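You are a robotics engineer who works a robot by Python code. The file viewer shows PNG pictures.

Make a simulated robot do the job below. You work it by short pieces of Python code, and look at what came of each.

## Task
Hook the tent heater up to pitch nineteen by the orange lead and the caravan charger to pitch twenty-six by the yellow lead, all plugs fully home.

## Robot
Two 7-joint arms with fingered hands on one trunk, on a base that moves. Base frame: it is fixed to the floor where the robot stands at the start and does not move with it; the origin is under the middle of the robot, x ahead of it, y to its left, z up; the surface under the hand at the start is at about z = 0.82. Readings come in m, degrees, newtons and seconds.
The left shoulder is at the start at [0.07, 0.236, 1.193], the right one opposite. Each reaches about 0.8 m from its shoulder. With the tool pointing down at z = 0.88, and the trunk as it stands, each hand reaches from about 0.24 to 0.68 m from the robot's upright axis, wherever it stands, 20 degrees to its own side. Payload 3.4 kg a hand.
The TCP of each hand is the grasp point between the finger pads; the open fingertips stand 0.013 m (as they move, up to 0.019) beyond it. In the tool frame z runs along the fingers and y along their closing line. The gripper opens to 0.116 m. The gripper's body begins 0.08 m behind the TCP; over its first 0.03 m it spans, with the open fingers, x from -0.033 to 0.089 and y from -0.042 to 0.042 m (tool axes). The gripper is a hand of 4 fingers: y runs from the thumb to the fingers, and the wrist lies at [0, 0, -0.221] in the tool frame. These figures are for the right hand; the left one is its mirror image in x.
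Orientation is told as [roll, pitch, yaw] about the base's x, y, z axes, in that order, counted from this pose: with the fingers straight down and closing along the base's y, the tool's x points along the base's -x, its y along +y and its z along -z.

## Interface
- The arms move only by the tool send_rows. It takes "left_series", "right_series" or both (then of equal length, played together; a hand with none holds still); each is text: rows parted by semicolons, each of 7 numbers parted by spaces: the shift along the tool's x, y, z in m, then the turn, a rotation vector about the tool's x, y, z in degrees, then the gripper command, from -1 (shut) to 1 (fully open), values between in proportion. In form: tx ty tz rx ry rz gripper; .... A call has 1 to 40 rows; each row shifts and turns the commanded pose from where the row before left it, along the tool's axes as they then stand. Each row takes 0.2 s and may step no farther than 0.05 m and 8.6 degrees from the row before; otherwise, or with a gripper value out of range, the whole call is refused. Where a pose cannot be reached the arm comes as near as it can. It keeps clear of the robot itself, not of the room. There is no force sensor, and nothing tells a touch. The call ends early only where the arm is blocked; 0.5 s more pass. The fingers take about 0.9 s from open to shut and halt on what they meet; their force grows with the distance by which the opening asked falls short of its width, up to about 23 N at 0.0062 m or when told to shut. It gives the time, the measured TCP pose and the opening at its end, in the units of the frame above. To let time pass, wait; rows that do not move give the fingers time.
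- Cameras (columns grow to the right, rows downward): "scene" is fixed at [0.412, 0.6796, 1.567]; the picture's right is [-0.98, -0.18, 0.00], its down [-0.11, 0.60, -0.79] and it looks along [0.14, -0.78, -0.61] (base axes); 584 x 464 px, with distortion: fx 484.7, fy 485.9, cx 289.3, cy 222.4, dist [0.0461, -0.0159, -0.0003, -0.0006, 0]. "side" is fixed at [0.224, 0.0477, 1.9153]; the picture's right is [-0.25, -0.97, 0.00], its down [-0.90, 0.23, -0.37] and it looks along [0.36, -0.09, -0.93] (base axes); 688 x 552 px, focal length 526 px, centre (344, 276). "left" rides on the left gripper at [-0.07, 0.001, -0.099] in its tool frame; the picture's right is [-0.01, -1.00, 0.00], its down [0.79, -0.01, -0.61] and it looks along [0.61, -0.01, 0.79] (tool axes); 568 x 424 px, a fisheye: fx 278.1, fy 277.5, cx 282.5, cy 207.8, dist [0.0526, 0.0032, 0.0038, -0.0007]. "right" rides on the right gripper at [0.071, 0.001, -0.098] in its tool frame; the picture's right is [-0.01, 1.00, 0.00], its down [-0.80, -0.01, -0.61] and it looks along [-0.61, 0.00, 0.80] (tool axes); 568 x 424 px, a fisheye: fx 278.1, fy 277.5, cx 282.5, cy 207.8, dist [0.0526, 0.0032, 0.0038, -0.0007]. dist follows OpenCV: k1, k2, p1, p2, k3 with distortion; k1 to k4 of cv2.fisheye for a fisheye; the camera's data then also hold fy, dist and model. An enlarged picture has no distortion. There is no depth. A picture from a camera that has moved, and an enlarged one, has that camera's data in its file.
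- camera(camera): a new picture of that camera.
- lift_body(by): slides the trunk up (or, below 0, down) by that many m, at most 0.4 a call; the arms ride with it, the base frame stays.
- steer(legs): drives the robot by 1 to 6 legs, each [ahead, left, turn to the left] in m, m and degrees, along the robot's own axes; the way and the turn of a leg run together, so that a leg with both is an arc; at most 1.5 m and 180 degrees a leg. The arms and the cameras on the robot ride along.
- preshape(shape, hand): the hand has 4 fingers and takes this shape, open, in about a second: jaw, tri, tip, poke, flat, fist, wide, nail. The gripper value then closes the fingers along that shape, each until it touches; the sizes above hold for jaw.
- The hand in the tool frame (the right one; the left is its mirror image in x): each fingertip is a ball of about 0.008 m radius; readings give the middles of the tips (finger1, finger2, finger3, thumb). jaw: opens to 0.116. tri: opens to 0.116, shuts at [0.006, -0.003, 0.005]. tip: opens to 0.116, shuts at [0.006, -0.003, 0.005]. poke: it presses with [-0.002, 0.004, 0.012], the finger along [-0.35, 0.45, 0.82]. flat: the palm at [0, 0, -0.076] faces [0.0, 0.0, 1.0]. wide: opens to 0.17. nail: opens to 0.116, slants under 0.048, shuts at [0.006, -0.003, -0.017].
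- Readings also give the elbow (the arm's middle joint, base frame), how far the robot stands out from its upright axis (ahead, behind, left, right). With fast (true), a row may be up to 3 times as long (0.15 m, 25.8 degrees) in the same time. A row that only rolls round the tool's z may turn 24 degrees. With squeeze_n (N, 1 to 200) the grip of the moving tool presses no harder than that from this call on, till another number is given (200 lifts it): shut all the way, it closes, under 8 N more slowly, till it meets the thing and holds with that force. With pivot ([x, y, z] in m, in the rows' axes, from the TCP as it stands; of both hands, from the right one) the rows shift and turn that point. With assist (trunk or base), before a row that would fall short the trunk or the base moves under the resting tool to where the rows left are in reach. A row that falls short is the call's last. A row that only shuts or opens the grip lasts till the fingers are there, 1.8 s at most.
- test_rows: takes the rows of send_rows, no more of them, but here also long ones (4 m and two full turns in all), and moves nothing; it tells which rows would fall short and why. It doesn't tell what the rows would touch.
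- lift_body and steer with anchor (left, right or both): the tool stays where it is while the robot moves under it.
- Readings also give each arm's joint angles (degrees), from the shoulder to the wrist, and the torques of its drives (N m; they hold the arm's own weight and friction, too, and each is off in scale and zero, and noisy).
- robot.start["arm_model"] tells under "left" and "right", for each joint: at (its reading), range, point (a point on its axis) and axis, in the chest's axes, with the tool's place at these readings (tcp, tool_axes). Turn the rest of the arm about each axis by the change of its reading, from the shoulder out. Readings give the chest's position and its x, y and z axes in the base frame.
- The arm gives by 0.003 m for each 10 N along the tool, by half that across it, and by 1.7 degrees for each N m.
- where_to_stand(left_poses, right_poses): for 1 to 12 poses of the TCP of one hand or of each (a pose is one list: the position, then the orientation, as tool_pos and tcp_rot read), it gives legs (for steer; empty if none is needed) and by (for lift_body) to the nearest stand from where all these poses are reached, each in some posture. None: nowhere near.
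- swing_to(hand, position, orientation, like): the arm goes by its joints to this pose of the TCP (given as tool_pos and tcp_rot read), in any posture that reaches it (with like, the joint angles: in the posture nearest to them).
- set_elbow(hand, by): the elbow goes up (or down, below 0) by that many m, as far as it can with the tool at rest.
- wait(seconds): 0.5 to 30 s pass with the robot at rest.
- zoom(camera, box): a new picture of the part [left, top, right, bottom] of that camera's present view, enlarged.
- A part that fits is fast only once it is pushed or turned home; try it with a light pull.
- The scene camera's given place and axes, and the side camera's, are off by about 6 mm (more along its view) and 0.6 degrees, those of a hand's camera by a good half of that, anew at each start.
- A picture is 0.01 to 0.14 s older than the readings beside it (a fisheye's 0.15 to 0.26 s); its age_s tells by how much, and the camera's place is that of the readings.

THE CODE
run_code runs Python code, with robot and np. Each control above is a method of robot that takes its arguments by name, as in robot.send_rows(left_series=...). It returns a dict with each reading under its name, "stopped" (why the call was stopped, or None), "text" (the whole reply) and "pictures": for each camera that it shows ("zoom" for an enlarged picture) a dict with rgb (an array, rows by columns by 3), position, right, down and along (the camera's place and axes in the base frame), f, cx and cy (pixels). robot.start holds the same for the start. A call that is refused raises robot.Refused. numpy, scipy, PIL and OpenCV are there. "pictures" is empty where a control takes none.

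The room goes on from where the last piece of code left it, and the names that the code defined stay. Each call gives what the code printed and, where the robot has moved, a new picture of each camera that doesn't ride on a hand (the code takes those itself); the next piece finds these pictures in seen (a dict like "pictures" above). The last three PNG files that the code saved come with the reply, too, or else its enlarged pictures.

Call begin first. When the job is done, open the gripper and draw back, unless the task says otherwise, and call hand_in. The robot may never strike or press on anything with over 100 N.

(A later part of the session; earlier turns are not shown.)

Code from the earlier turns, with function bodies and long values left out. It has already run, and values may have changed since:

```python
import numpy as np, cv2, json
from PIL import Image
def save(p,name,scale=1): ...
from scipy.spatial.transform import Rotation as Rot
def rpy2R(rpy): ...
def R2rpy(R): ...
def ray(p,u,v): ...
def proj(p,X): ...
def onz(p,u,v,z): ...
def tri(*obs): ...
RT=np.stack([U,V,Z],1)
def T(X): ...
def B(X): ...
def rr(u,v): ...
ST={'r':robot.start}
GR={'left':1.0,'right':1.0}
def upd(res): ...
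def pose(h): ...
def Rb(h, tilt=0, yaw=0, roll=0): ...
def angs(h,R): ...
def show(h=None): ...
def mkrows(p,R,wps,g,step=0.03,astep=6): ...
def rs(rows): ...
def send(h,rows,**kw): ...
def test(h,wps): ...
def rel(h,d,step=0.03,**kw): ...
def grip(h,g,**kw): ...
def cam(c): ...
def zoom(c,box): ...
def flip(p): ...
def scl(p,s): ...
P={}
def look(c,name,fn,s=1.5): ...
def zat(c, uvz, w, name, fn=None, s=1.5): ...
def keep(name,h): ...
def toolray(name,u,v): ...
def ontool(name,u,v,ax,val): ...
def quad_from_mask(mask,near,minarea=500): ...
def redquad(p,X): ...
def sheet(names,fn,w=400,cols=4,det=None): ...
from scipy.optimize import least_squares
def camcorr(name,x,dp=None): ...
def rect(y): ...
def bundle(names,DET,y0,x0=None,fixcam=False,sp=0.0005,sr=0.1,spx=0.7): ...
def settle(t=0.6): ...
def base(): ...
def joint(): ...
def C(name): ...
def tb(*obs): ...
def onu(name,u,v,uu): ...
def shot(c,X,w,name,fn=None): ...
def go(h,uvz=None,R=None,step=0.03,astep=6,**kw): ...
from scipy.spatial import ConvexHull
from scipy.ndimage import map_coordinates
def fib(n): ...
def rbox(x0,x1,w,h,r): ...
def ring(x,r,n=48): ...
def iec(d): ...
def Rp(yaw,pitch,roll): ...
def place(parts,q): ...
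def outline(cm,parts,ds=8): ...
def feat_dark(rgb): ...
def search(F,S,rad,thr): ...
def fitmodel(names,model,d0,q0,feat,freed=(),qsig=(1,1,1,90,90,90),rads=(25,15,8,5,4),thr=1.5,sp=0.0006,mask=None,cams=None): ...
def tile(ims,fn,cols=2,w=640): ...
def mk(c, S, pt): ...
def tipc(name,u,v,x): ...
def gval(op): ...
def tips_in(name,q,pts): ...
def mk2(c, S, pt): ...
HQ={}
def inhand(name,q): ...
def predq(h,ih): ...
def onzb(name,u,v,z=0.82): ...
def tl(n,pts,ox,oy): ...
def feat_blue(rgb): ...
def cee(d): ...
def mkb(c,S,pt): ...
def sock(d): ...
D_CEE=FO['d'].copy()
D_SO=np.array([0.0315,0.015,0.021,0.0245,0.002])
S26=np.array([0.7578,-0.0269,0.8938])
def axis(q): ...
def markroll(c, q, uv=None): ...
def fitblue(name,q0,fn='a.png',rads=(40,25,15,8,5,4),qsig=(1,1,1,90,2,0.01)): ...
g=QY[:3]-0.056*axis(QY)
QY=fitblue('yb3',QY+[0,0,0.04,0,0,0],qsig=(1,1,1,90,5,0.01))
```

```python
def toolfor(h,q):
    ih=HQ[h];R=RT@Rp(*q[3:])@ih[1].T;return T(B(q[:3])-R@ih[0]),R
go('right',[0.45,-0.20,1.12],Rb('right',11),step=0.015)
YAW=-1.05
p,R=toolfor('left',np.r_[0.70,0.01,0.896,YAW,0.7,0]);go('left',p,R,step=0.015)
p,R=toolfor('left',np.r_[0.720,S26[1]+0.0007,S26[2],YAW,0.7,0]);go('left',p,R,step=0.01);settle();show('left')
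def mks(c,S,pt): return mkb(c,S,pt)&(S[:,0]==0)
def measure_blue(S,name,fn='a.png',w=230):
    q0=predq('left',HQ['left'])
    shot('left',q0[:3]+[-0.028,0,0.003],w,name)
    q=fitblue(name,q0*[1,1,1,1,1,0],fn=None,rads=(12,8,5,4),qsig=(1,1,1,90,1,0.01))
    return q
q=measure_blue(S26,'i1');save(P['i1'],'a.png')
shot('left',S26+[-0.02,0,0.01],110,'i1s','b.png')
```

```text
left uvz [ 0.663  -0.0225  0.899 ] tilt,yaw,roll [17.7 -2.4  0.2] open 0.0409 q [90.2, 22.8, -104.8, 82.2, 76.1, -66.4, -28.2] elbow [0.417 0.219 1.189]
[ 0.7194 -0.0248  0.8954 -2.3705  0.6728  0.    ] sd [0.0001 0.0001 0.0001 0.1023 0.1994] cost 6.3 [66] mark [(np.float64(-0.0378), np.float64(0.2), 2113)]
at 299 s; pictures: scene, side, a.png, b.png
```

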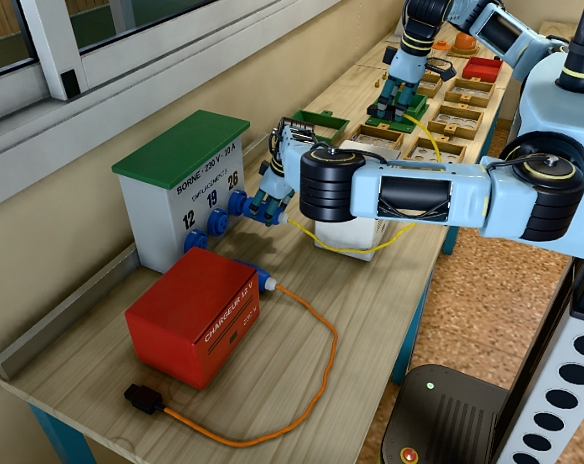

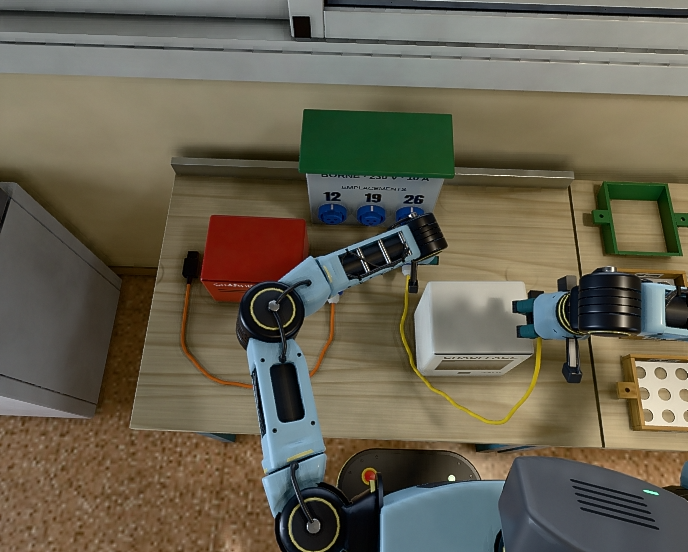

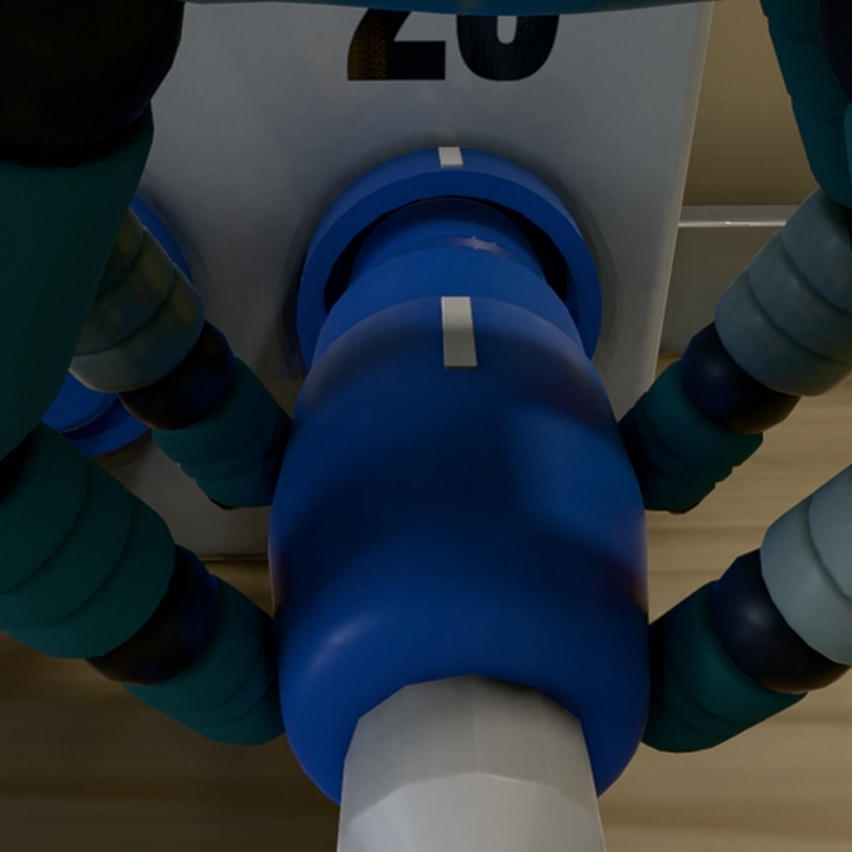

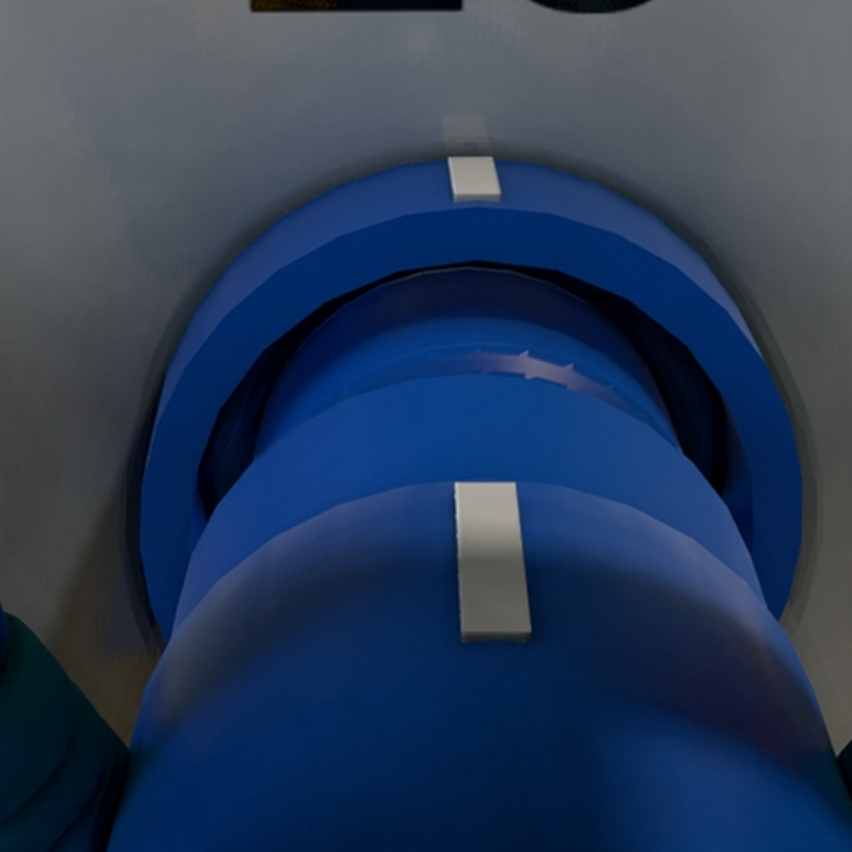

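```python
def fitsock(name,S,q):
    c=C(name);parts=place(cee(D_CEE),q)
    polys=[]
    for p in parts:
        u=proj(c,p);polys.append(u[ConvexHull(u).vertices].astype(np.float32))
    def m(c,S_,pt):
        ok=mks(c,S_,pt)
        for i,r in enumerate(S_):
            if ok[i] and any(cv2.pointPolygonTest(pl,(float(r[6]),float(r[7])),True)>-14 for pl in polys): ok[i]=False
        return ok
    F=fitmodel([name],sock,D_SO,np.r_[S,YAW,0,0],feat_blue,qsig=(0.001,0.003,0.003,0.01,0.01,0.01),rads=(25,12,8,5,4),mask=m)
    im=F['ims'][0]
    for r in outline(c,parts,5): cv2.circle(im,(int(round(r[6])),int(round(r[7]))),1,(255,255,0),-1)
    print('socket',F['q'][:3],'vs known',(F['q'][:3]-S)*1e3,'sd',F['sd'][:3]*1e3,F['n'],round(F['cost'],1))
    d=Rp(YAW,0,0).T@(q[:3]-F['q'][:3]);print('plug front rel. socket base mm',d*1e3)
    return F['q'][:3],d,im
s,d,im=fitsock('i1s',S26,q);Image.fromarray(im).save('a.png')
s,d,im=fitsock('i1',S26,q);Image.fromarray(im).save('b.png')
zat('scene',[0.73,-0.027,0.9],98,'t','c.png')
```

```text
socket [ 0.7596 -0.0268  0.8939] vs known [1.7889 0.0731 0.1094] sd [0.1486 0.0243 0.0363] [131] 13.4
plug front rel. socket base mm [-40.2688   1.3123   1.467 ]
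socket [ 0.7587 -0.0267  0.8941] vs known [0.8608 0.1818 0.3472] sd [0.4753 0.0721 0.1125] [62] 7.1
plug front rel. socket base mm [-39.339    1.2206   1.2293]
at 299 s; pictures: a.png, b.png, c.png
```

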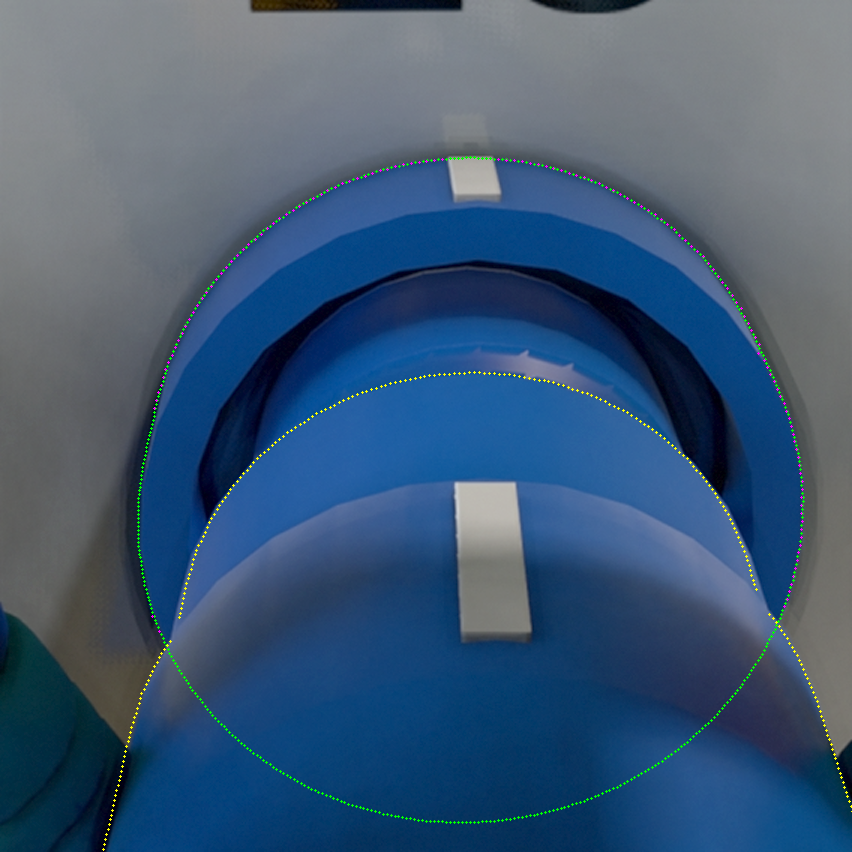

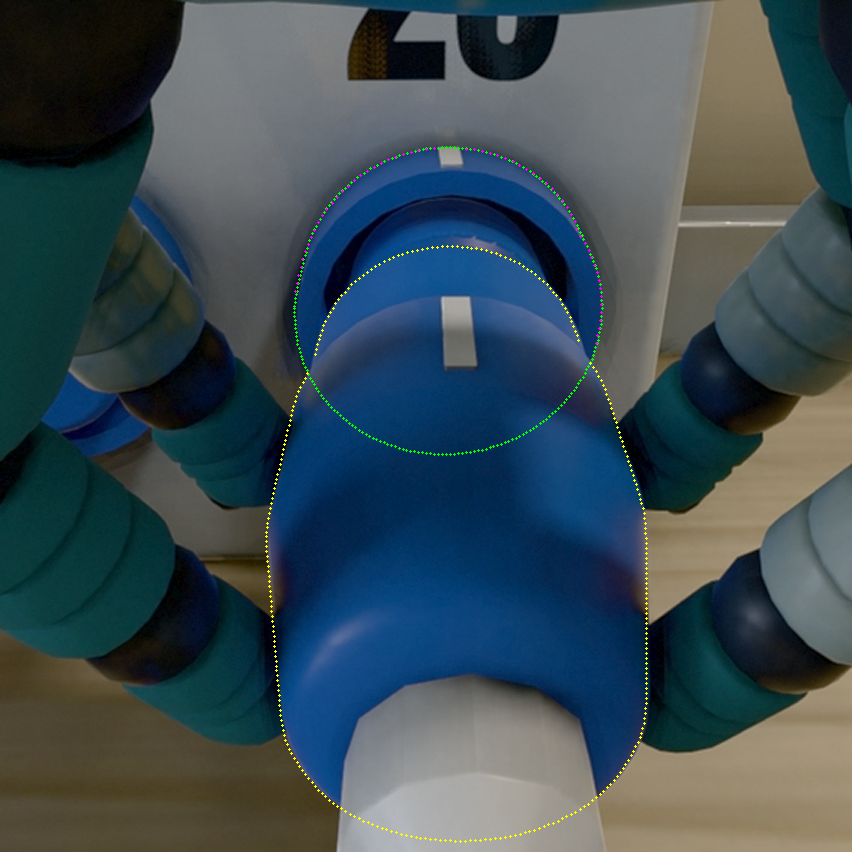

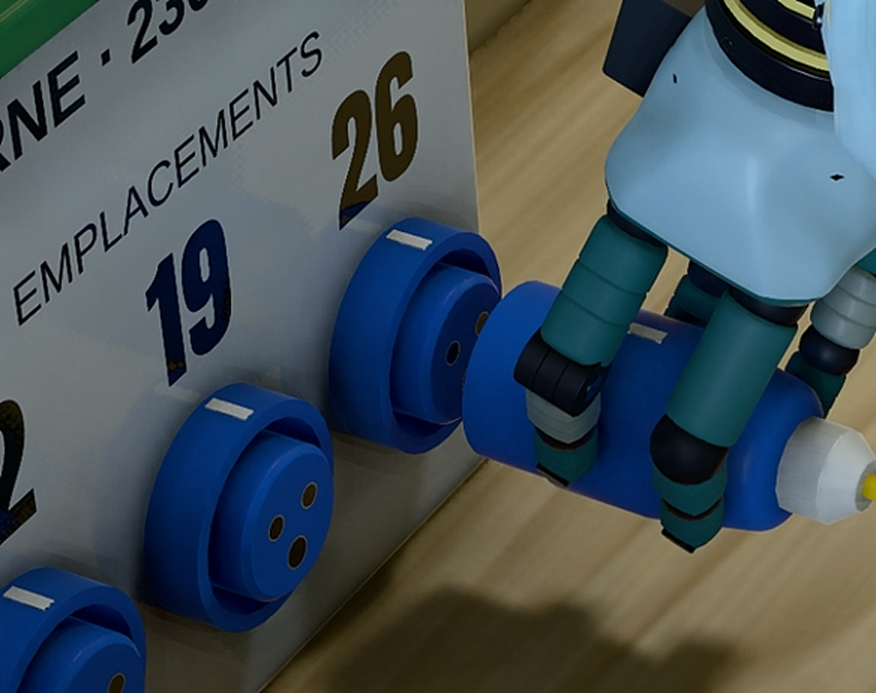

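```python
RS=Rp(YAW,0,0)
def nudge(h,pt,d,dyaw=0,dpitch=0,droll=0,step=0.003,astep=2):
    # move the point pt (bench) by d (socket axes) and turn about it
    p,R=pose(h);dR=RT@RS@Rp(dyaw,dpitch,droll)@RS.T@RT.T;c=B(pt)
    return send(h,mkrows(p,R,[(c+dR@(p-c)+B(RS@np.array(d)),dR@R)],GR[h],step,astep))
HQ['left']=inhand('i1',q)
nudge('left',q[:3],[0.011,-0.0013,-0.0013],1.3,0);settle()
q=measure_blue(S26,'i2');shot('left',S26+[-0.02,0,0.01],110,'i2s')
s,d,im=fitsock('i2s',S26,q);Image.fromarray(im).save('a.png');show('left');print(ST['r']['left_joint torques'])
```

```text
[ 0.7296 -0.0263  0.8928 -1.6595  0.1165 -0.    ] sd [0.0001 0.0001 0.0003 0.109  0.3985] cost 7.1 [61] mark [(np.float64(-0.0379), np.float64(0.2), 1954)]
socket [ 0.7591 -0.0265  0.8929] vs known [ 1.2636  0.3926 -0.9043] sd [0.0985 0.0145 0.0266] [162] 18.8
plug front rel. socket base mm [-29.4271  -0.3042  -0.1199]
left uvz [ 0.6735 -0.025   0.898 ] tilt,yaw,roll [17.3 -1.8  0.1] open 0.0409 q [89.4, 20.6, -104.2, 77.9, 76.8, -66.5, -29.6] elbow [0.419 0.211 1.184]
[14.4, 0.59, 6.12, -0.73, -0.34, 0.18, 0.05]
at 301 s; pictures: scene, side, a.png
```

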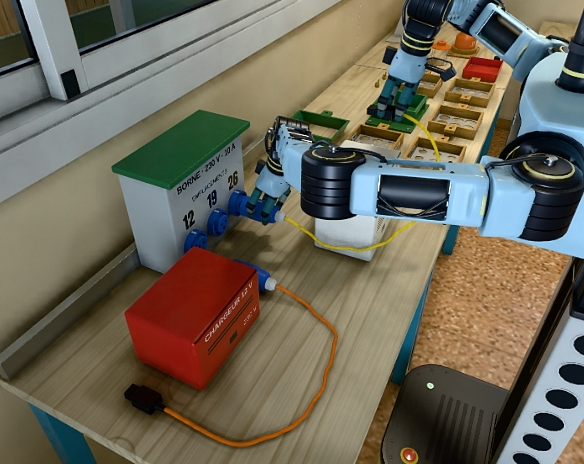

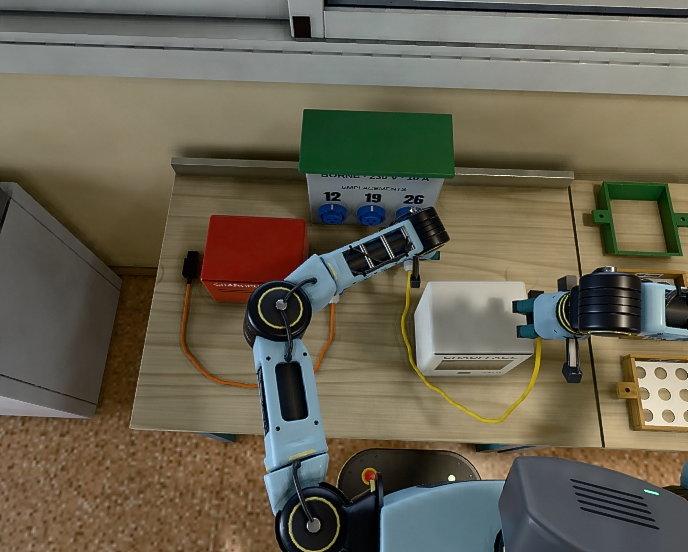

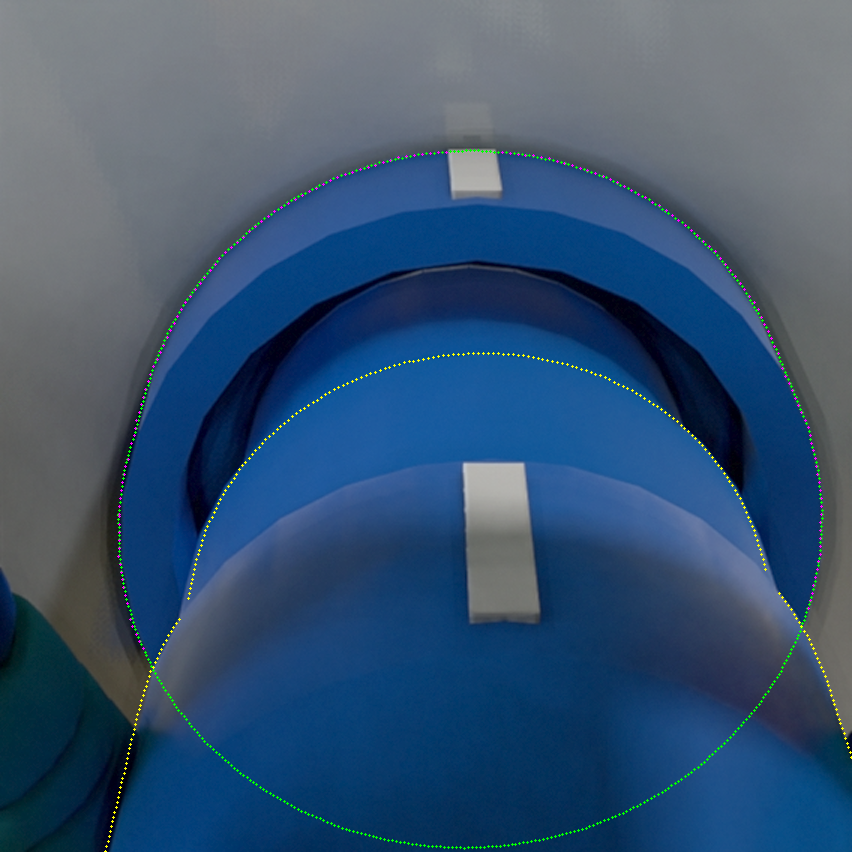

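```python
AM=robot.start['arm_model']
def jac(h):
    m=AM[h];s=ST['r'];dq=np.radians(np.array(s[h+'_joint angles'])-m['at'])
    pts=np.array(m['point'],float);ax=np.array(m['axis'],float);tcp=np.array(m['tcp'],float)
    for i in range(7):
        Rr=Rot.from_rotvec(ax[i]/np.linalg.norm(ax[i])*dq[i]).as_matrix();o=pts[i].copy()
        pts[i+1:]=(pts[i+1:]-o)@Rr.T+o;ax[i+1:]=ax[i+1:]@Rr.T;tcp=Rr@(tcp-o)+o
    A=np.array(s['chest axes']).T
    return RT.T@A@np.cross(ax,tcp-pts).T
def tq(h): return np.array(ST['r'][h+'_joint torques'])
def force(h,t0):
    J=jac(h);w=1/np.array([.4,.4,.25,.25,.08,.08,.05])
    return np.linalg.lstsq(J.T*w[:,None],(tq(h)-t0)*w,rcond=None)[0]
t0=tq('left');HQ['left']=inhand('i2',q)
for k in range(2):
    nudge('left',q[:3],[0.006,0.0001,0],step=0.002);settle()
    q=measure_blue(S26,'i3');shot('left',S26+[-0.02,0,0.01],120,'i3s')
    s,d,im=fitsock('i3s',S26,q);show('left');print('force',force('left',t0).round(1))
Image.fromarray(im).save('a.png');zat('scene',[0.73,-0.027,0.9],98,'t','c.png')
```

```text
[ 0.7352 -0.0282  0.8891 -3.3635 -0.3702 -0.    ] sd [0.0002 0.0001 0.0003 0.1334 0.473 ] cost 10.4 [49] mark [(np.float64(-0.0326), np.float64(-2.6), 2083)]
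socket [ 0.7587 -0.0249  0.8935] vs known [ 0.9415  2.0491 -0.2997] sd [0.1083 0.0154 0.0296] [155] 18.9
plug front rel. socket base mm [-23.4537  -3.7411  -4.3981]
left uvz [ 0.6788 -0.0261  0.8982] tilt,yaw,roll [17.3 -1.6  0.1] open 0.0409 q [89.1, 19.7, -103.9, 75.9, 77.2, -66.4, -30.6] elbow [0.421 0.202 1.186]
force [ 3.7 -0.4  1.6]
[ 0.7358 -0.0287  0.8881 -2.2135 -1.0447  0.    ] sd [0.0002 0.0002 0.0004 0.1386 0.5261] cost 11.4 [51] mark [(np.float64(-0.0323), np.float64(-2.6), 2156)]
socket [ 0.7593 -0.0253  0.893 ] vs known [ 1.4693  1.5713 -0.7973] sd [0.1061 0.0151 0.0296] [158] 21.8
plug front rel. socket base mm [-23.3879  -3.8049  -4.8844]
left uvz [ 0.6795 -0.0274  0.8973] tilt,yaw,roll [17.1 -1.2  0.2] open 0.0407 q [88.7, 18.9, -103.7, 74.1, 77.6, -66.5, -31.4] elbow [0.42  0.196 1.18 ]
force [18.  -0.4  3.4]
at 304 s; pictures: scene, side, a.png, c.png
```

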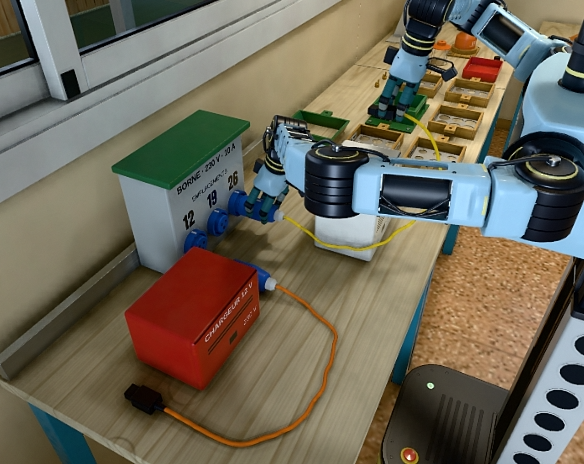

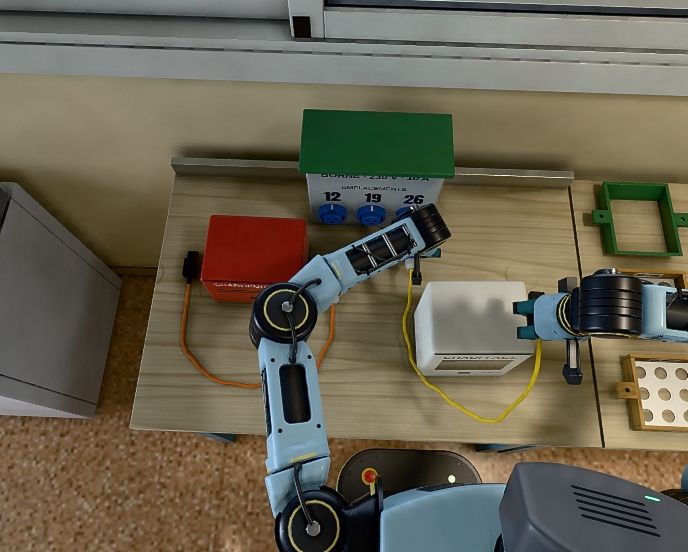

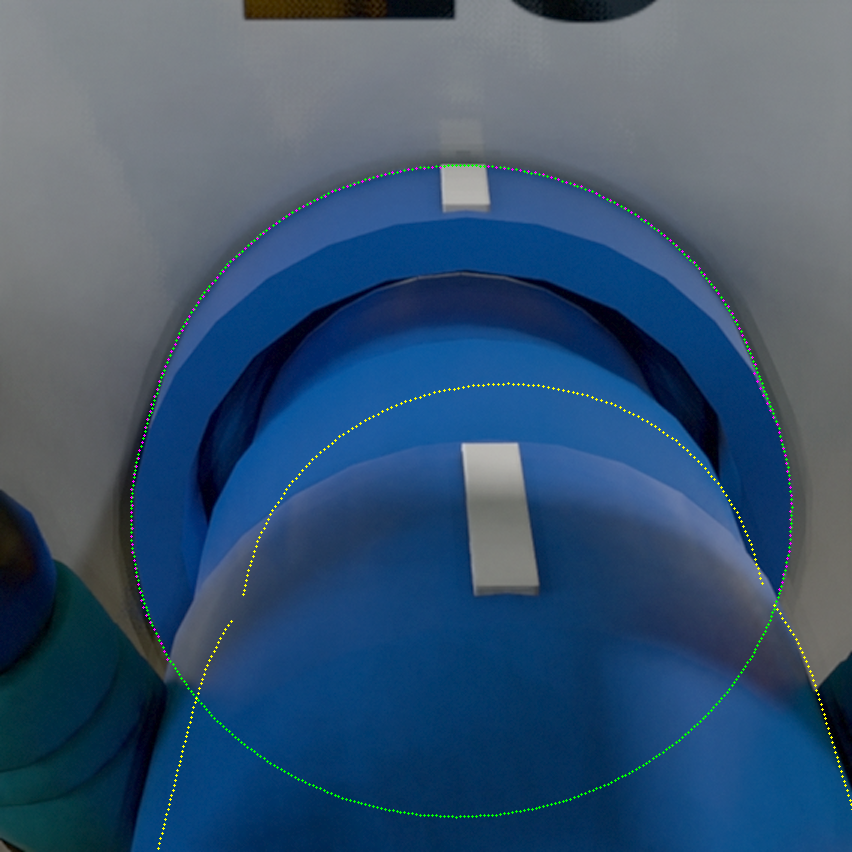

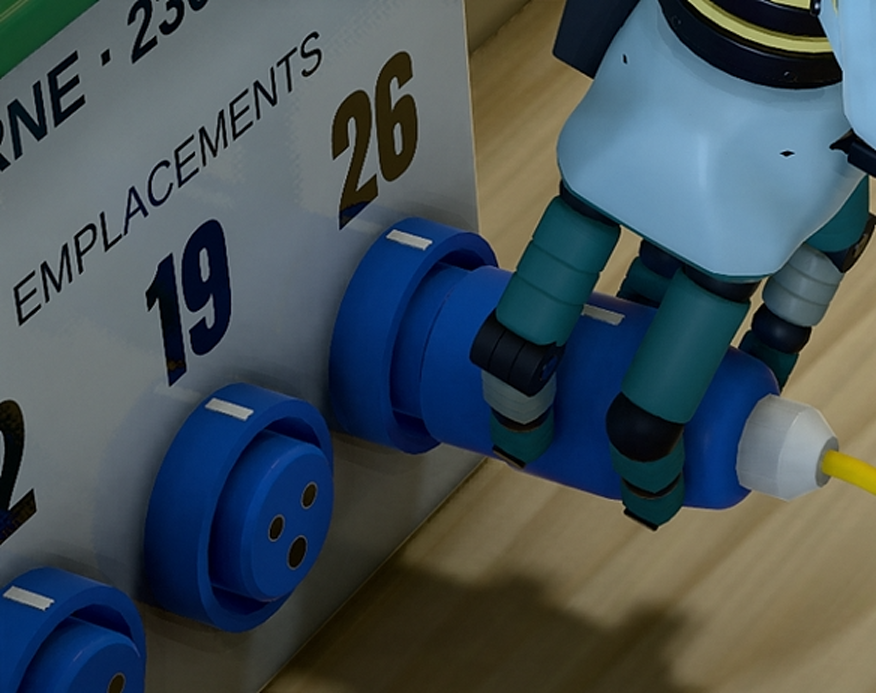

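```python
def camframe(name):
    c=C(name);M=np.stack([c['right'],c['down'],c['along']],1);u,_,vt=np.linalg.svd(M);return np.array(c['position']),u@vt
def incam(name,q):
    p,R=camframe(name);return R.T@(B(q[:3])-p),R.T@RT@Rp(*q[3:])
def fromcam(name,ic):
    p,R=camframe(name);y,pi,ro=Rot.from_matrix(RT.T@R@ic[1]).as_euler('ZYX',degrees=True);return np.r_[T(p+R@ic[0]),y,-pi,ro]
q2=np.array([0.7296,-0.0263,0.8928,-1.6595,0.1165,0])
IC={'left':incam('i2',q2)}
def mkb2(c,S,pt): return np.ones(len(S),bool)
def feat_b2(rgb):
    g=cv2.GaussianBlur(rgb.astype(np.float32),(0,0),1.2);return -100*(g[...,2]-g[...,0])/(g[...,2]+g[...,0]+12)
def markpts(c,q):
    R=Rp(*q[3:]);return proj(c,B(np.array([[-0.0266,0.002,0.0268],[-0.0266,-0.002,0.0268],[-0.0484,0.002,0.0268],[-0.0484,-0.002,0.0268]])@R.T+q[:3]))
for n in ['i2s','i3s']:
    qq=fromcam(n,IC['left']);print(n,qq,markpts(C(n),qq).round(0).tolist())
    s,d,im=fitsock(n,S26,qq)
Image.fromarray(im).save('a.png')
q=fitblue('i3',fromcam('i3',IC['left'])*[1,1,1,1,1,0],fn='b.png',rads=(8,5,4),qsig=(1,1,1,90,1,0.01))
```

```text
i2s [ 0.7296 -0.0263  0.8928 -1.6595  0.1165 -0.    ] [[463.0, 458.0], [523.0, 458.0], [468.0, 610.0], [538.0, 610.0]]
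socket [ 0.7591 -0.0265  0.8929] vs known [ 1.2636  0.3926 -0.9043] sd [0.0985 0.0145 0.0266] [162] 18.8
plug front rel. socket base mm [-29.4624  -0.3325  -0.0957]
i3s [ 0.7353 -0.0267  0.8924 -1.1521  0.0024  0.0593] [[467.0, 436.0], [522.0, 436.0], [471.0, 575.0], [535.0, 575.0]]
socket [ 0.7593 -0.0253  0.893 ] vs known [ 1.4666  1.5684 -0.7959] sd [0.1144 0.0154 0.031 ] [153] 20.7
plug front rel. socket base mm [-23.953   -1.758   -0.5993]
[ 0.7345 -0.0258  0.8923 -0.0352  0.2699 -0.    ] sd [0.0001 0.0002 0.0005 0.1457 0.5116] cost 8.1 [60] mark [(np.float64(-0.0377), np.float64(0.1), 2156)]
at 304 s; pictures: a.png, b.png
```

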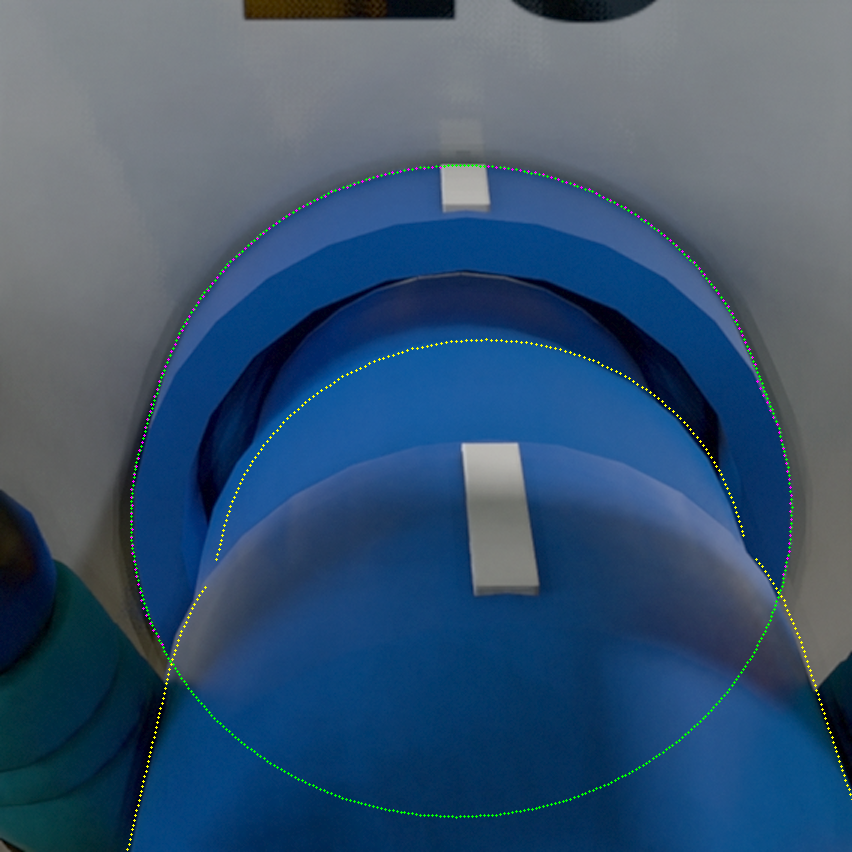

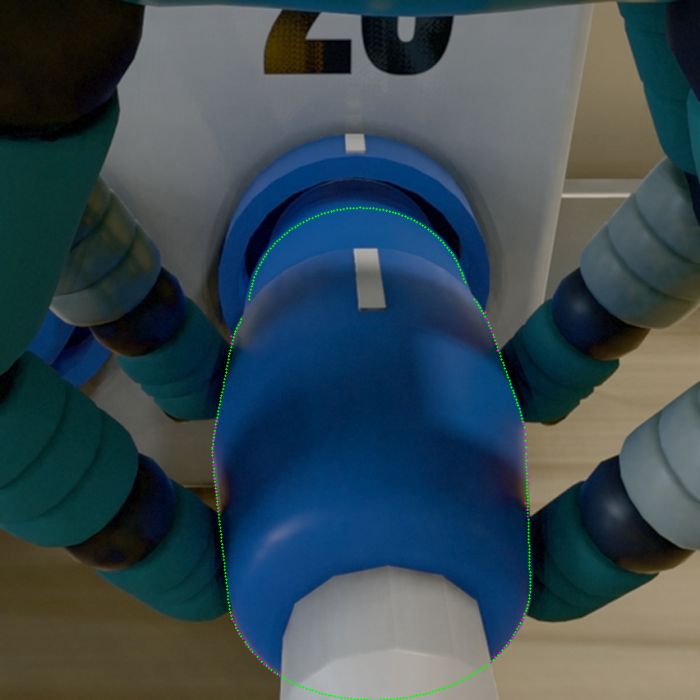

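```python
def edgeabs(c,uv,nrm,rad,sig=1.2):
    g=np.log(cv2.GaussianBlur(c['rgb'].astype(np.float32),(0,0),sig)+12)
    ts=np.arange(-rad,rad+.01,0.25);pts=uv[:,None]+ts[None,:,None]*nrm[:,None]
    val=np.stack([map_coordinates(g[...,k],[pts[...,1],pts[...,0]],order=1,mode='nearest') for k in range(3)],-1)
    gr=np.linalg.norm(np.gradient(val,0.25,axis=1),axis=-1);gr=cv2.GaussianBlur(gr,(0,0),2.0)
    k=gr.argmax(1);i=np.arange(len(uv));return pts[i,k],gr[i,k],(k>0)&(k<len(ts)-1)
def arcfit(name,c0,r,angs_,rads=(12,6,4),im=None,col=(255,255,0),freeu=False):
    c=C(name);a=np.radians(angs_);E=np.stack([0*a,-np.sin(a),np.cos(a)],1)@RS.T;x=np.zeros(3)
    for rad in rads:
        cc=c0+RS@x;uv=proj(c,B(cc+r*E));n=proj(c,B(cc+(r+1e-4)*E))-uv;t=np.gradient(uv,axis=0);nn=np.stack([t[:,1],-t[:,0]],1);nn/=np.linalg.norm(nn,axis=1)[:,None]
        pt,g,ok=edgeabs(c,uv,nn,rad);ok&=g>0.012
        f=lambda y:np.r_[((proj(c,B(c0+RS@y+r*E))-pt)*nn).sum(1)[ok],y[0]/(1e-2 if freeu else 1e-6)]
        s=least_squares(f,x,loss='cauchy',f_scale=1.0,x_scale=1e-3);x=s.x
    if im is not None:
        for p in proj(c,B(c0+RS@x+r*E)): cv2.circle(im,(int(round(p[0])),int(round(p[1]))),1,col,-1)
        for p in pt[ok]: cv2.circle(im,(int(round(p[0])),int(round(p[1]))),1,(255,0,255),-1)
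    return c0+RS@x,int(ok.sum()),float(np.median(abs(s.fun)))
s,d,im=fitsock('i3s',S26,q)
im=np.clip(255*(P['i3s']['rgb']/255.)**0.7,0,255).astype(np.uint8).copy()
A=np.arange(-72,72.1,2)
cf=arcfit('i3s',s+RS@[-0.0246,-0.001,-0.0005],0.0242,A,im=im);print('shroud',RS.T@(cf[0]-s)*1e3,cf[1:])
cf=arcfit('i3s',s+RS@[-0.015,0,0],0.0315,np.arange(-100,100.1,2),im=im,col=(0,255,0));print('collar front',RS.T@(cf[0]-s)*1e3,cf[1:])
Image.fromarray(im).save('a.png')
```

```text
socket [ 0.7593 -0.0253  0.893 ] vs known [ 1.4732  1.5718 -0.7971] sd [0.1161 0.0157 0.0313] [154] 21.9
plug front rel. socket base mm [-24.7162  -0.9316  -0.656 ]
shroud [-24.6     -1.1716  -0.2774] (55, 0.4356286312946461)
collar front [-15.      -0.1264  -0.48  ] (101, 0.5052566313079335)
at 304 s; pictures: a.png
```

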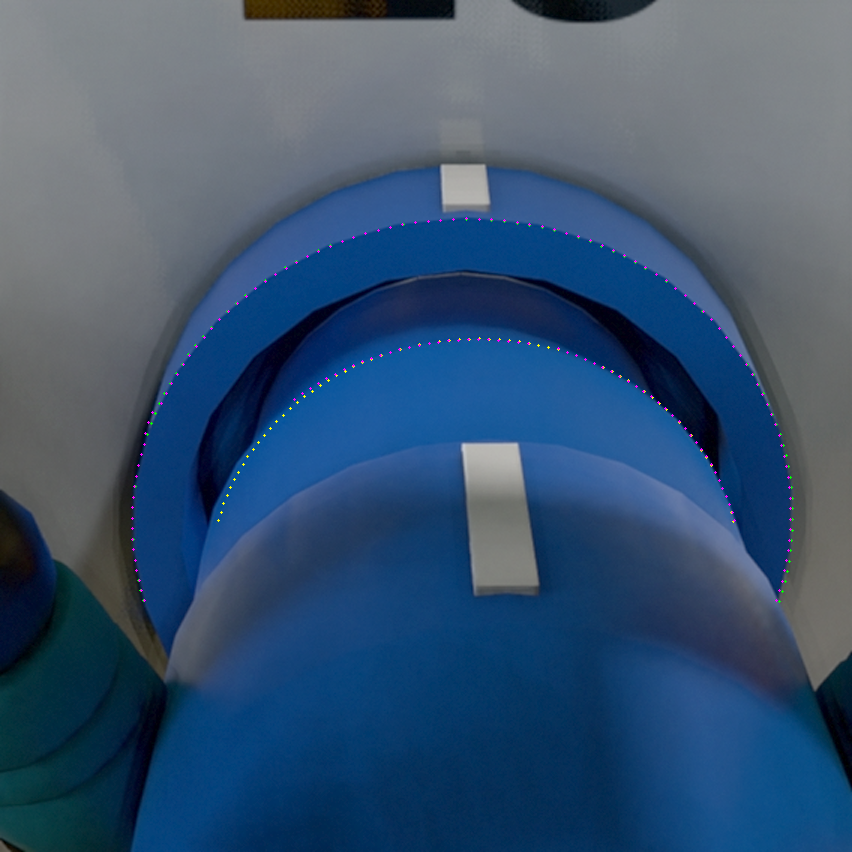

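```python
D_SO=np.array([0.0315,0.016,0.021,0.025,0.002])
def meas(S,tag='i',fn='a.png',upd_ic=True):
    tp=T(pose('left')[0])
    shot('left',tp+[0.03,0,-0.002],230,tag)
    F=fitmodel([tag],cee,D_CEE,fromcam(tag,IC['left'])*[1,1,1,1,1,0],feat_blue,qsig=(0.002,0.002,0.002,3,1,0.01),rads=(10,6,4),mask=mkb);q=F['q']
    if upd_ic: IC['left']=incam(tag,q)
    shot('left',S+[-0.02,0,0.01],125,tag+'s')
    s,d,im=fitsock(tag+'s',S,q)
    cf=arcfit(tag+'s',q[:3],0.0244,np.arange(-72,72.1,2),rads=(10,6,4),im=im,col=(255,0,0))
    print('plug ang',q[3:5],'mark',markroll(C(tag),q),'rim rel',RS.T@(cf[0]-s)*1e3,cf[1:],'force',force('left',t0).round(1))
    Image.fromarray(im).save(fn);return q,d
nudge('left',q[:3],[-0.0075,0.0,0],step=0.002);settle()
q,d=meas(S26);show('left')
```

```text
socket [ 0.7597 -0.0258  0.8931] vs known [ 1.8745  1.0582 -0.7131] sd [0.126  0.0167 0.0341] [146] 22.0
plug front rel. socket base mm [-25.7736  -0.8961  -0.2523]
plug ang [-0.7565  0.1457] mark [(np.float64(-0.038), np.float64(0.3), 2070)] rim rel [-25.7736  -0.9524  -0.3985] (65, 0.6507942316212175) force [-0.1 -0.3  0.1]
left uvz [ 0.6785 -0.0259  0.8987] tilt,yaw,roll [17.3 -1.4  0. ] open 0.0414 q [89.0, 19.9, -103.7, 76.2, 76.9, -66.6, -30.3] elbow [0.424 0.206 1.182]
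at 306 s; pictures: scene, side, a.png
```

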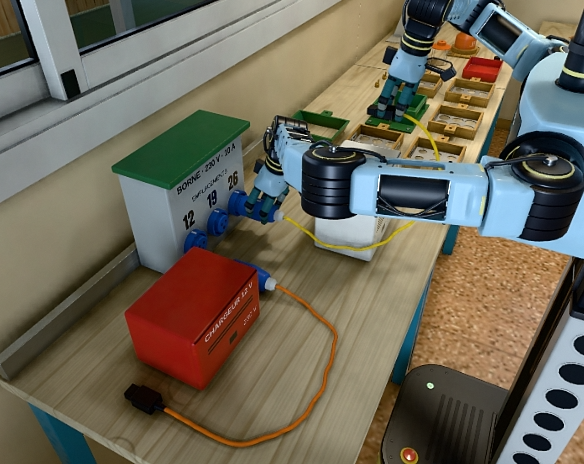

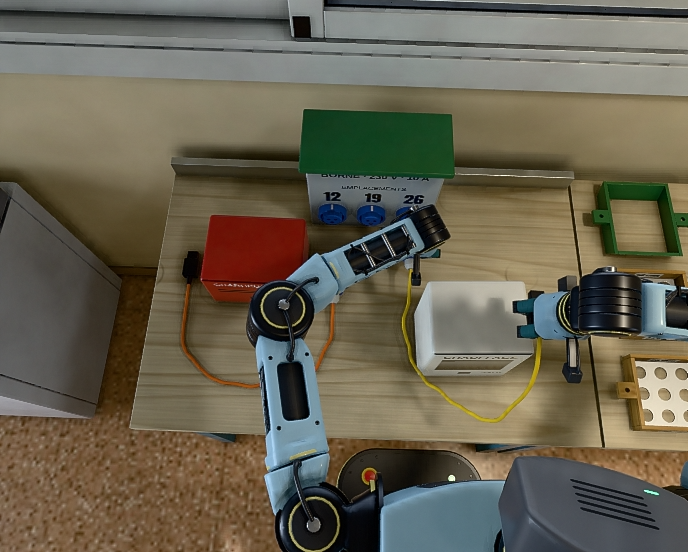

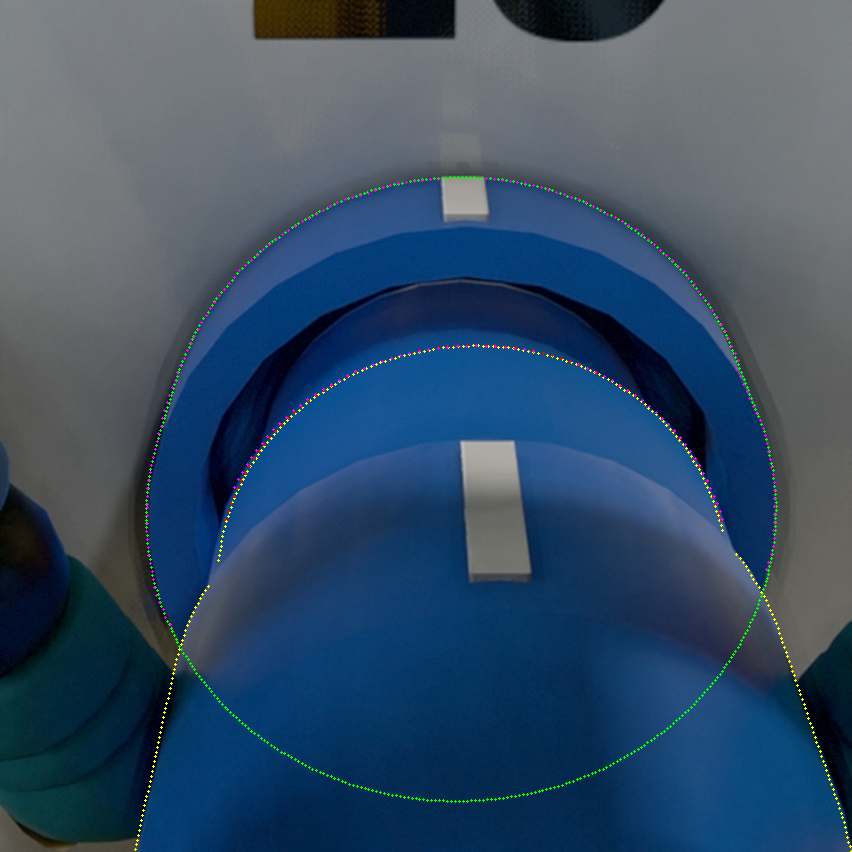

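```python
nudge('left',q[:3],[0.0,0.0011,0.0004],step=0.002);settle()
q,d=meas(S26)
if np.hypot(d[1],d[2])<0.00045:
    nudge('left',q[:3],[0.004,0.0003,0.0002],step=0.001);settle()
    q,d=meas(S26)
show('left')
```

```text
socket [ 0.7595 -0.0258  0.8934] vs known [ 1.7373  1.0626 -0.36  ] sd [0.1304 0.0172 0.0354] [143] 20.6
plug front rel. socket base mm [-26.0237  -0.6152   0.3994]
plug ang [-0.8385  0.0065] mark [(np.float64(-0.038), np.float64(0.1), 2061)] rim rel [-26.0237  -0.612    0.3927] (72, 1.0028958676918664) force [-0.4 -0.3  0.6]
left uvz [ 0.6791 -0.0257  0.8986] tilt,yaw,roll [17.3 -1.4  0. ] open 0.0414 q [89.1, 20.0, -103.6, 76.3, 77.0, -66.7, -30.4] elbow [0.419 0.205 1.186]
at 307 s; pictures: scene, side, a.png
```

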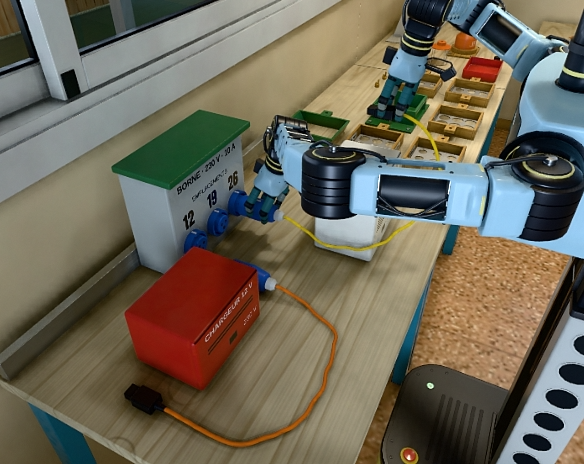

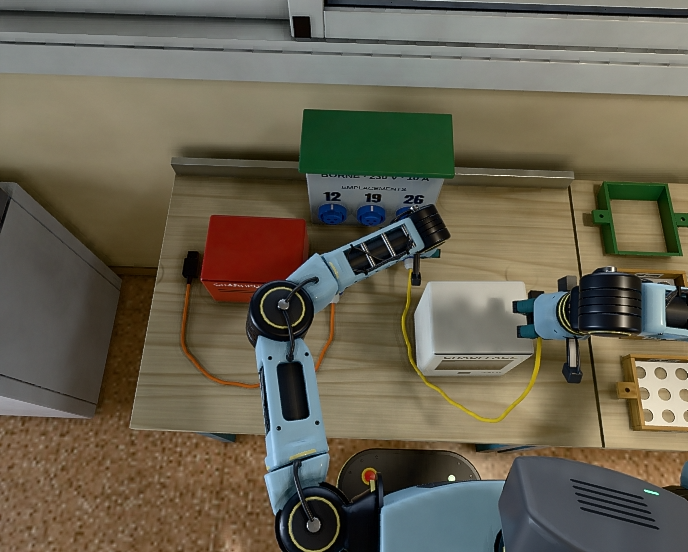

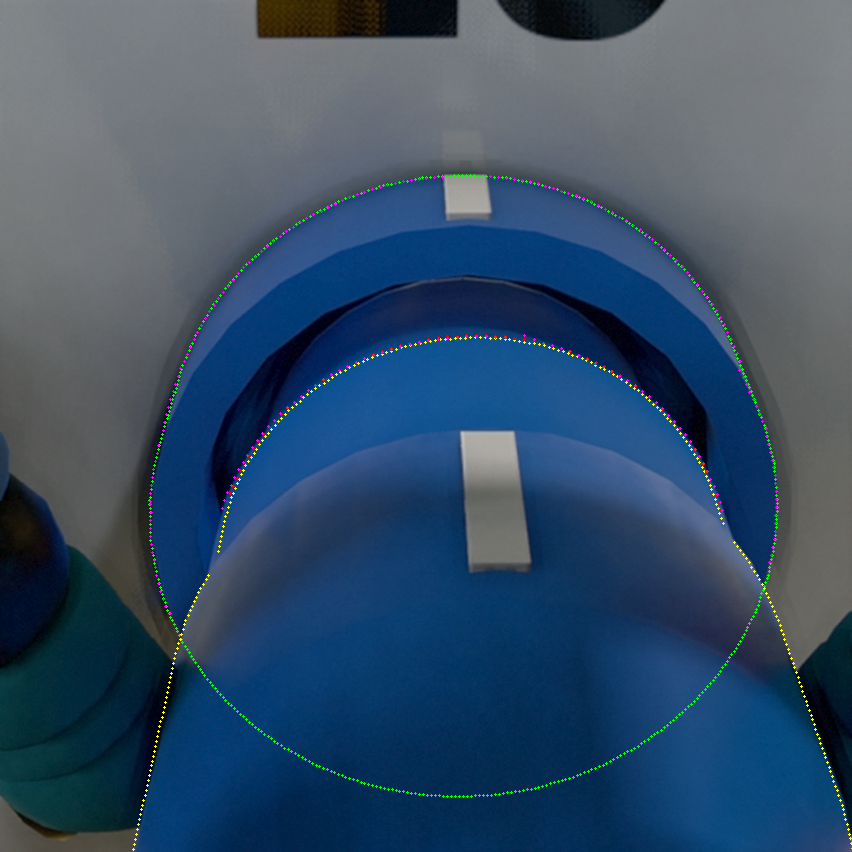

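```python
nudge('left',q[:3],[0.0003,0.0008,-0.0003],step=0.002);settle()
q,d=meas(S26)
if np.hypot(d[1],d[2])<0.0005:
    nudge('left',q[:3],[0.004,0.0002,0.0],step=0.001);settle()
    q,d=meas(S26)
show('left')
```

```text
socket [ 0.76   -0.0264  0.8929] vs known [ 2.2163  0.4808 -0.8591] sd [0.1429 0.0201 0.0381] [134] 20.8
plug front rel. socket base mm [-25.417    0.713    0.8927]
plug ang [-1.3788 -0.0241] mark [(np.float64(-0.0377), np.float64(0.2), 2068)] rim rel [-25.417    0.9882   1.2121] (72, 0.5686195644039553) force [-0.2  2.  -0.3]
left uvz [ 0.6793 -0.0243  0.8987] tilt,yaw,roll [17.4 -1.6  0.1] open 0.0414 q [89.1, 20.4, -103.6, 76.5, 76.9, -66.6, -30.8] elbow [0.419 0.207 1.183]
at 309 s; pictures: scene, side, a.png
```

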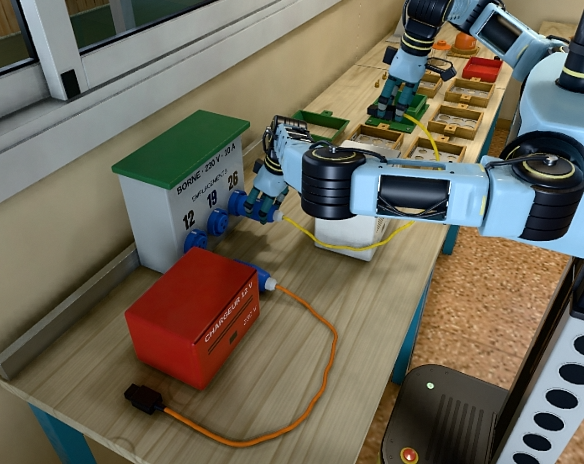

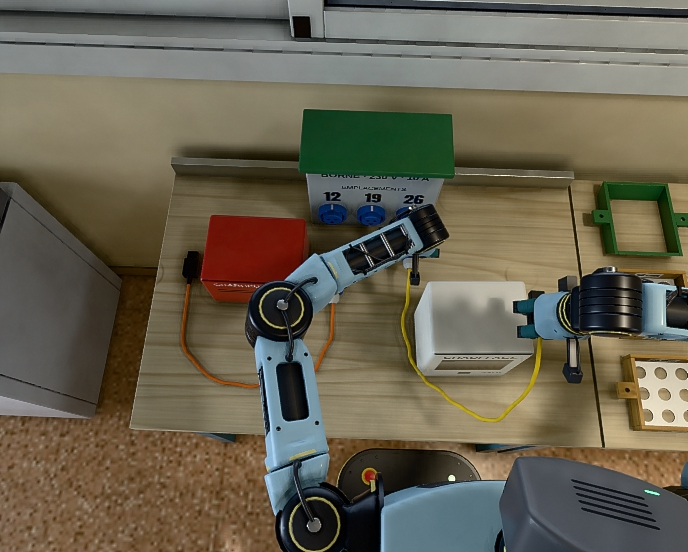

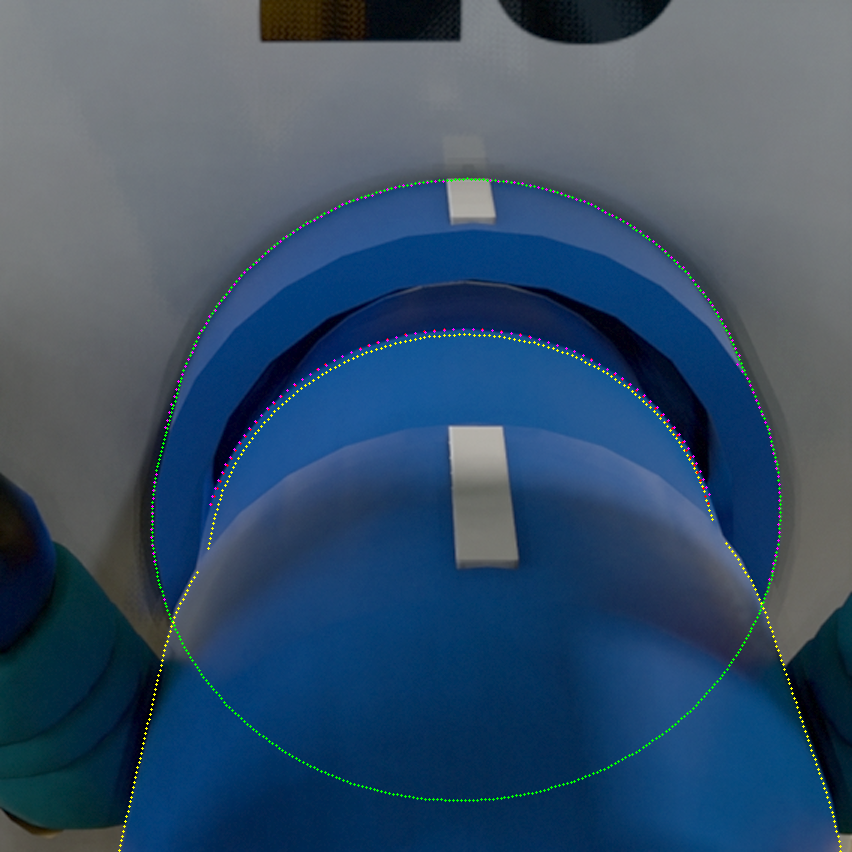

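```python
nudge('left',q[:3],[0.0025,-0.0005,-0.0007],step=0.0008);settle()
q,d=meas(S26)
show('left')
```

```text
socket [ 0.7598 -0.0256  0.8923] vs known [ 2.0345  1.2533 -1.4632] sd [0.1364 0.0192 0.036 ] [133] 17.9
plug front rel. socket base mm [-24.1307   0.833    0.7229]
plug ang [-1.5192  0.045 ] mark [(np.float64(-0.0376), np.float64(0.0), 2147)] rim rel [-24.1307   1.209    1.2844] (67, 0.6723612494810695) force [ 0.5  2.5 -0.9]
left uvz [ 0.6812 -0.0236  0.8986] tilt,yaw,roll [17.6 -1.8  0.1] open 0.0414 q [88.9, 20.2, -103.5, 76.0, 76.9, -66.4, -31.2] elbow [0.421 0.206 1.179]
at 310 s; pictures: scene, side, a.png
```

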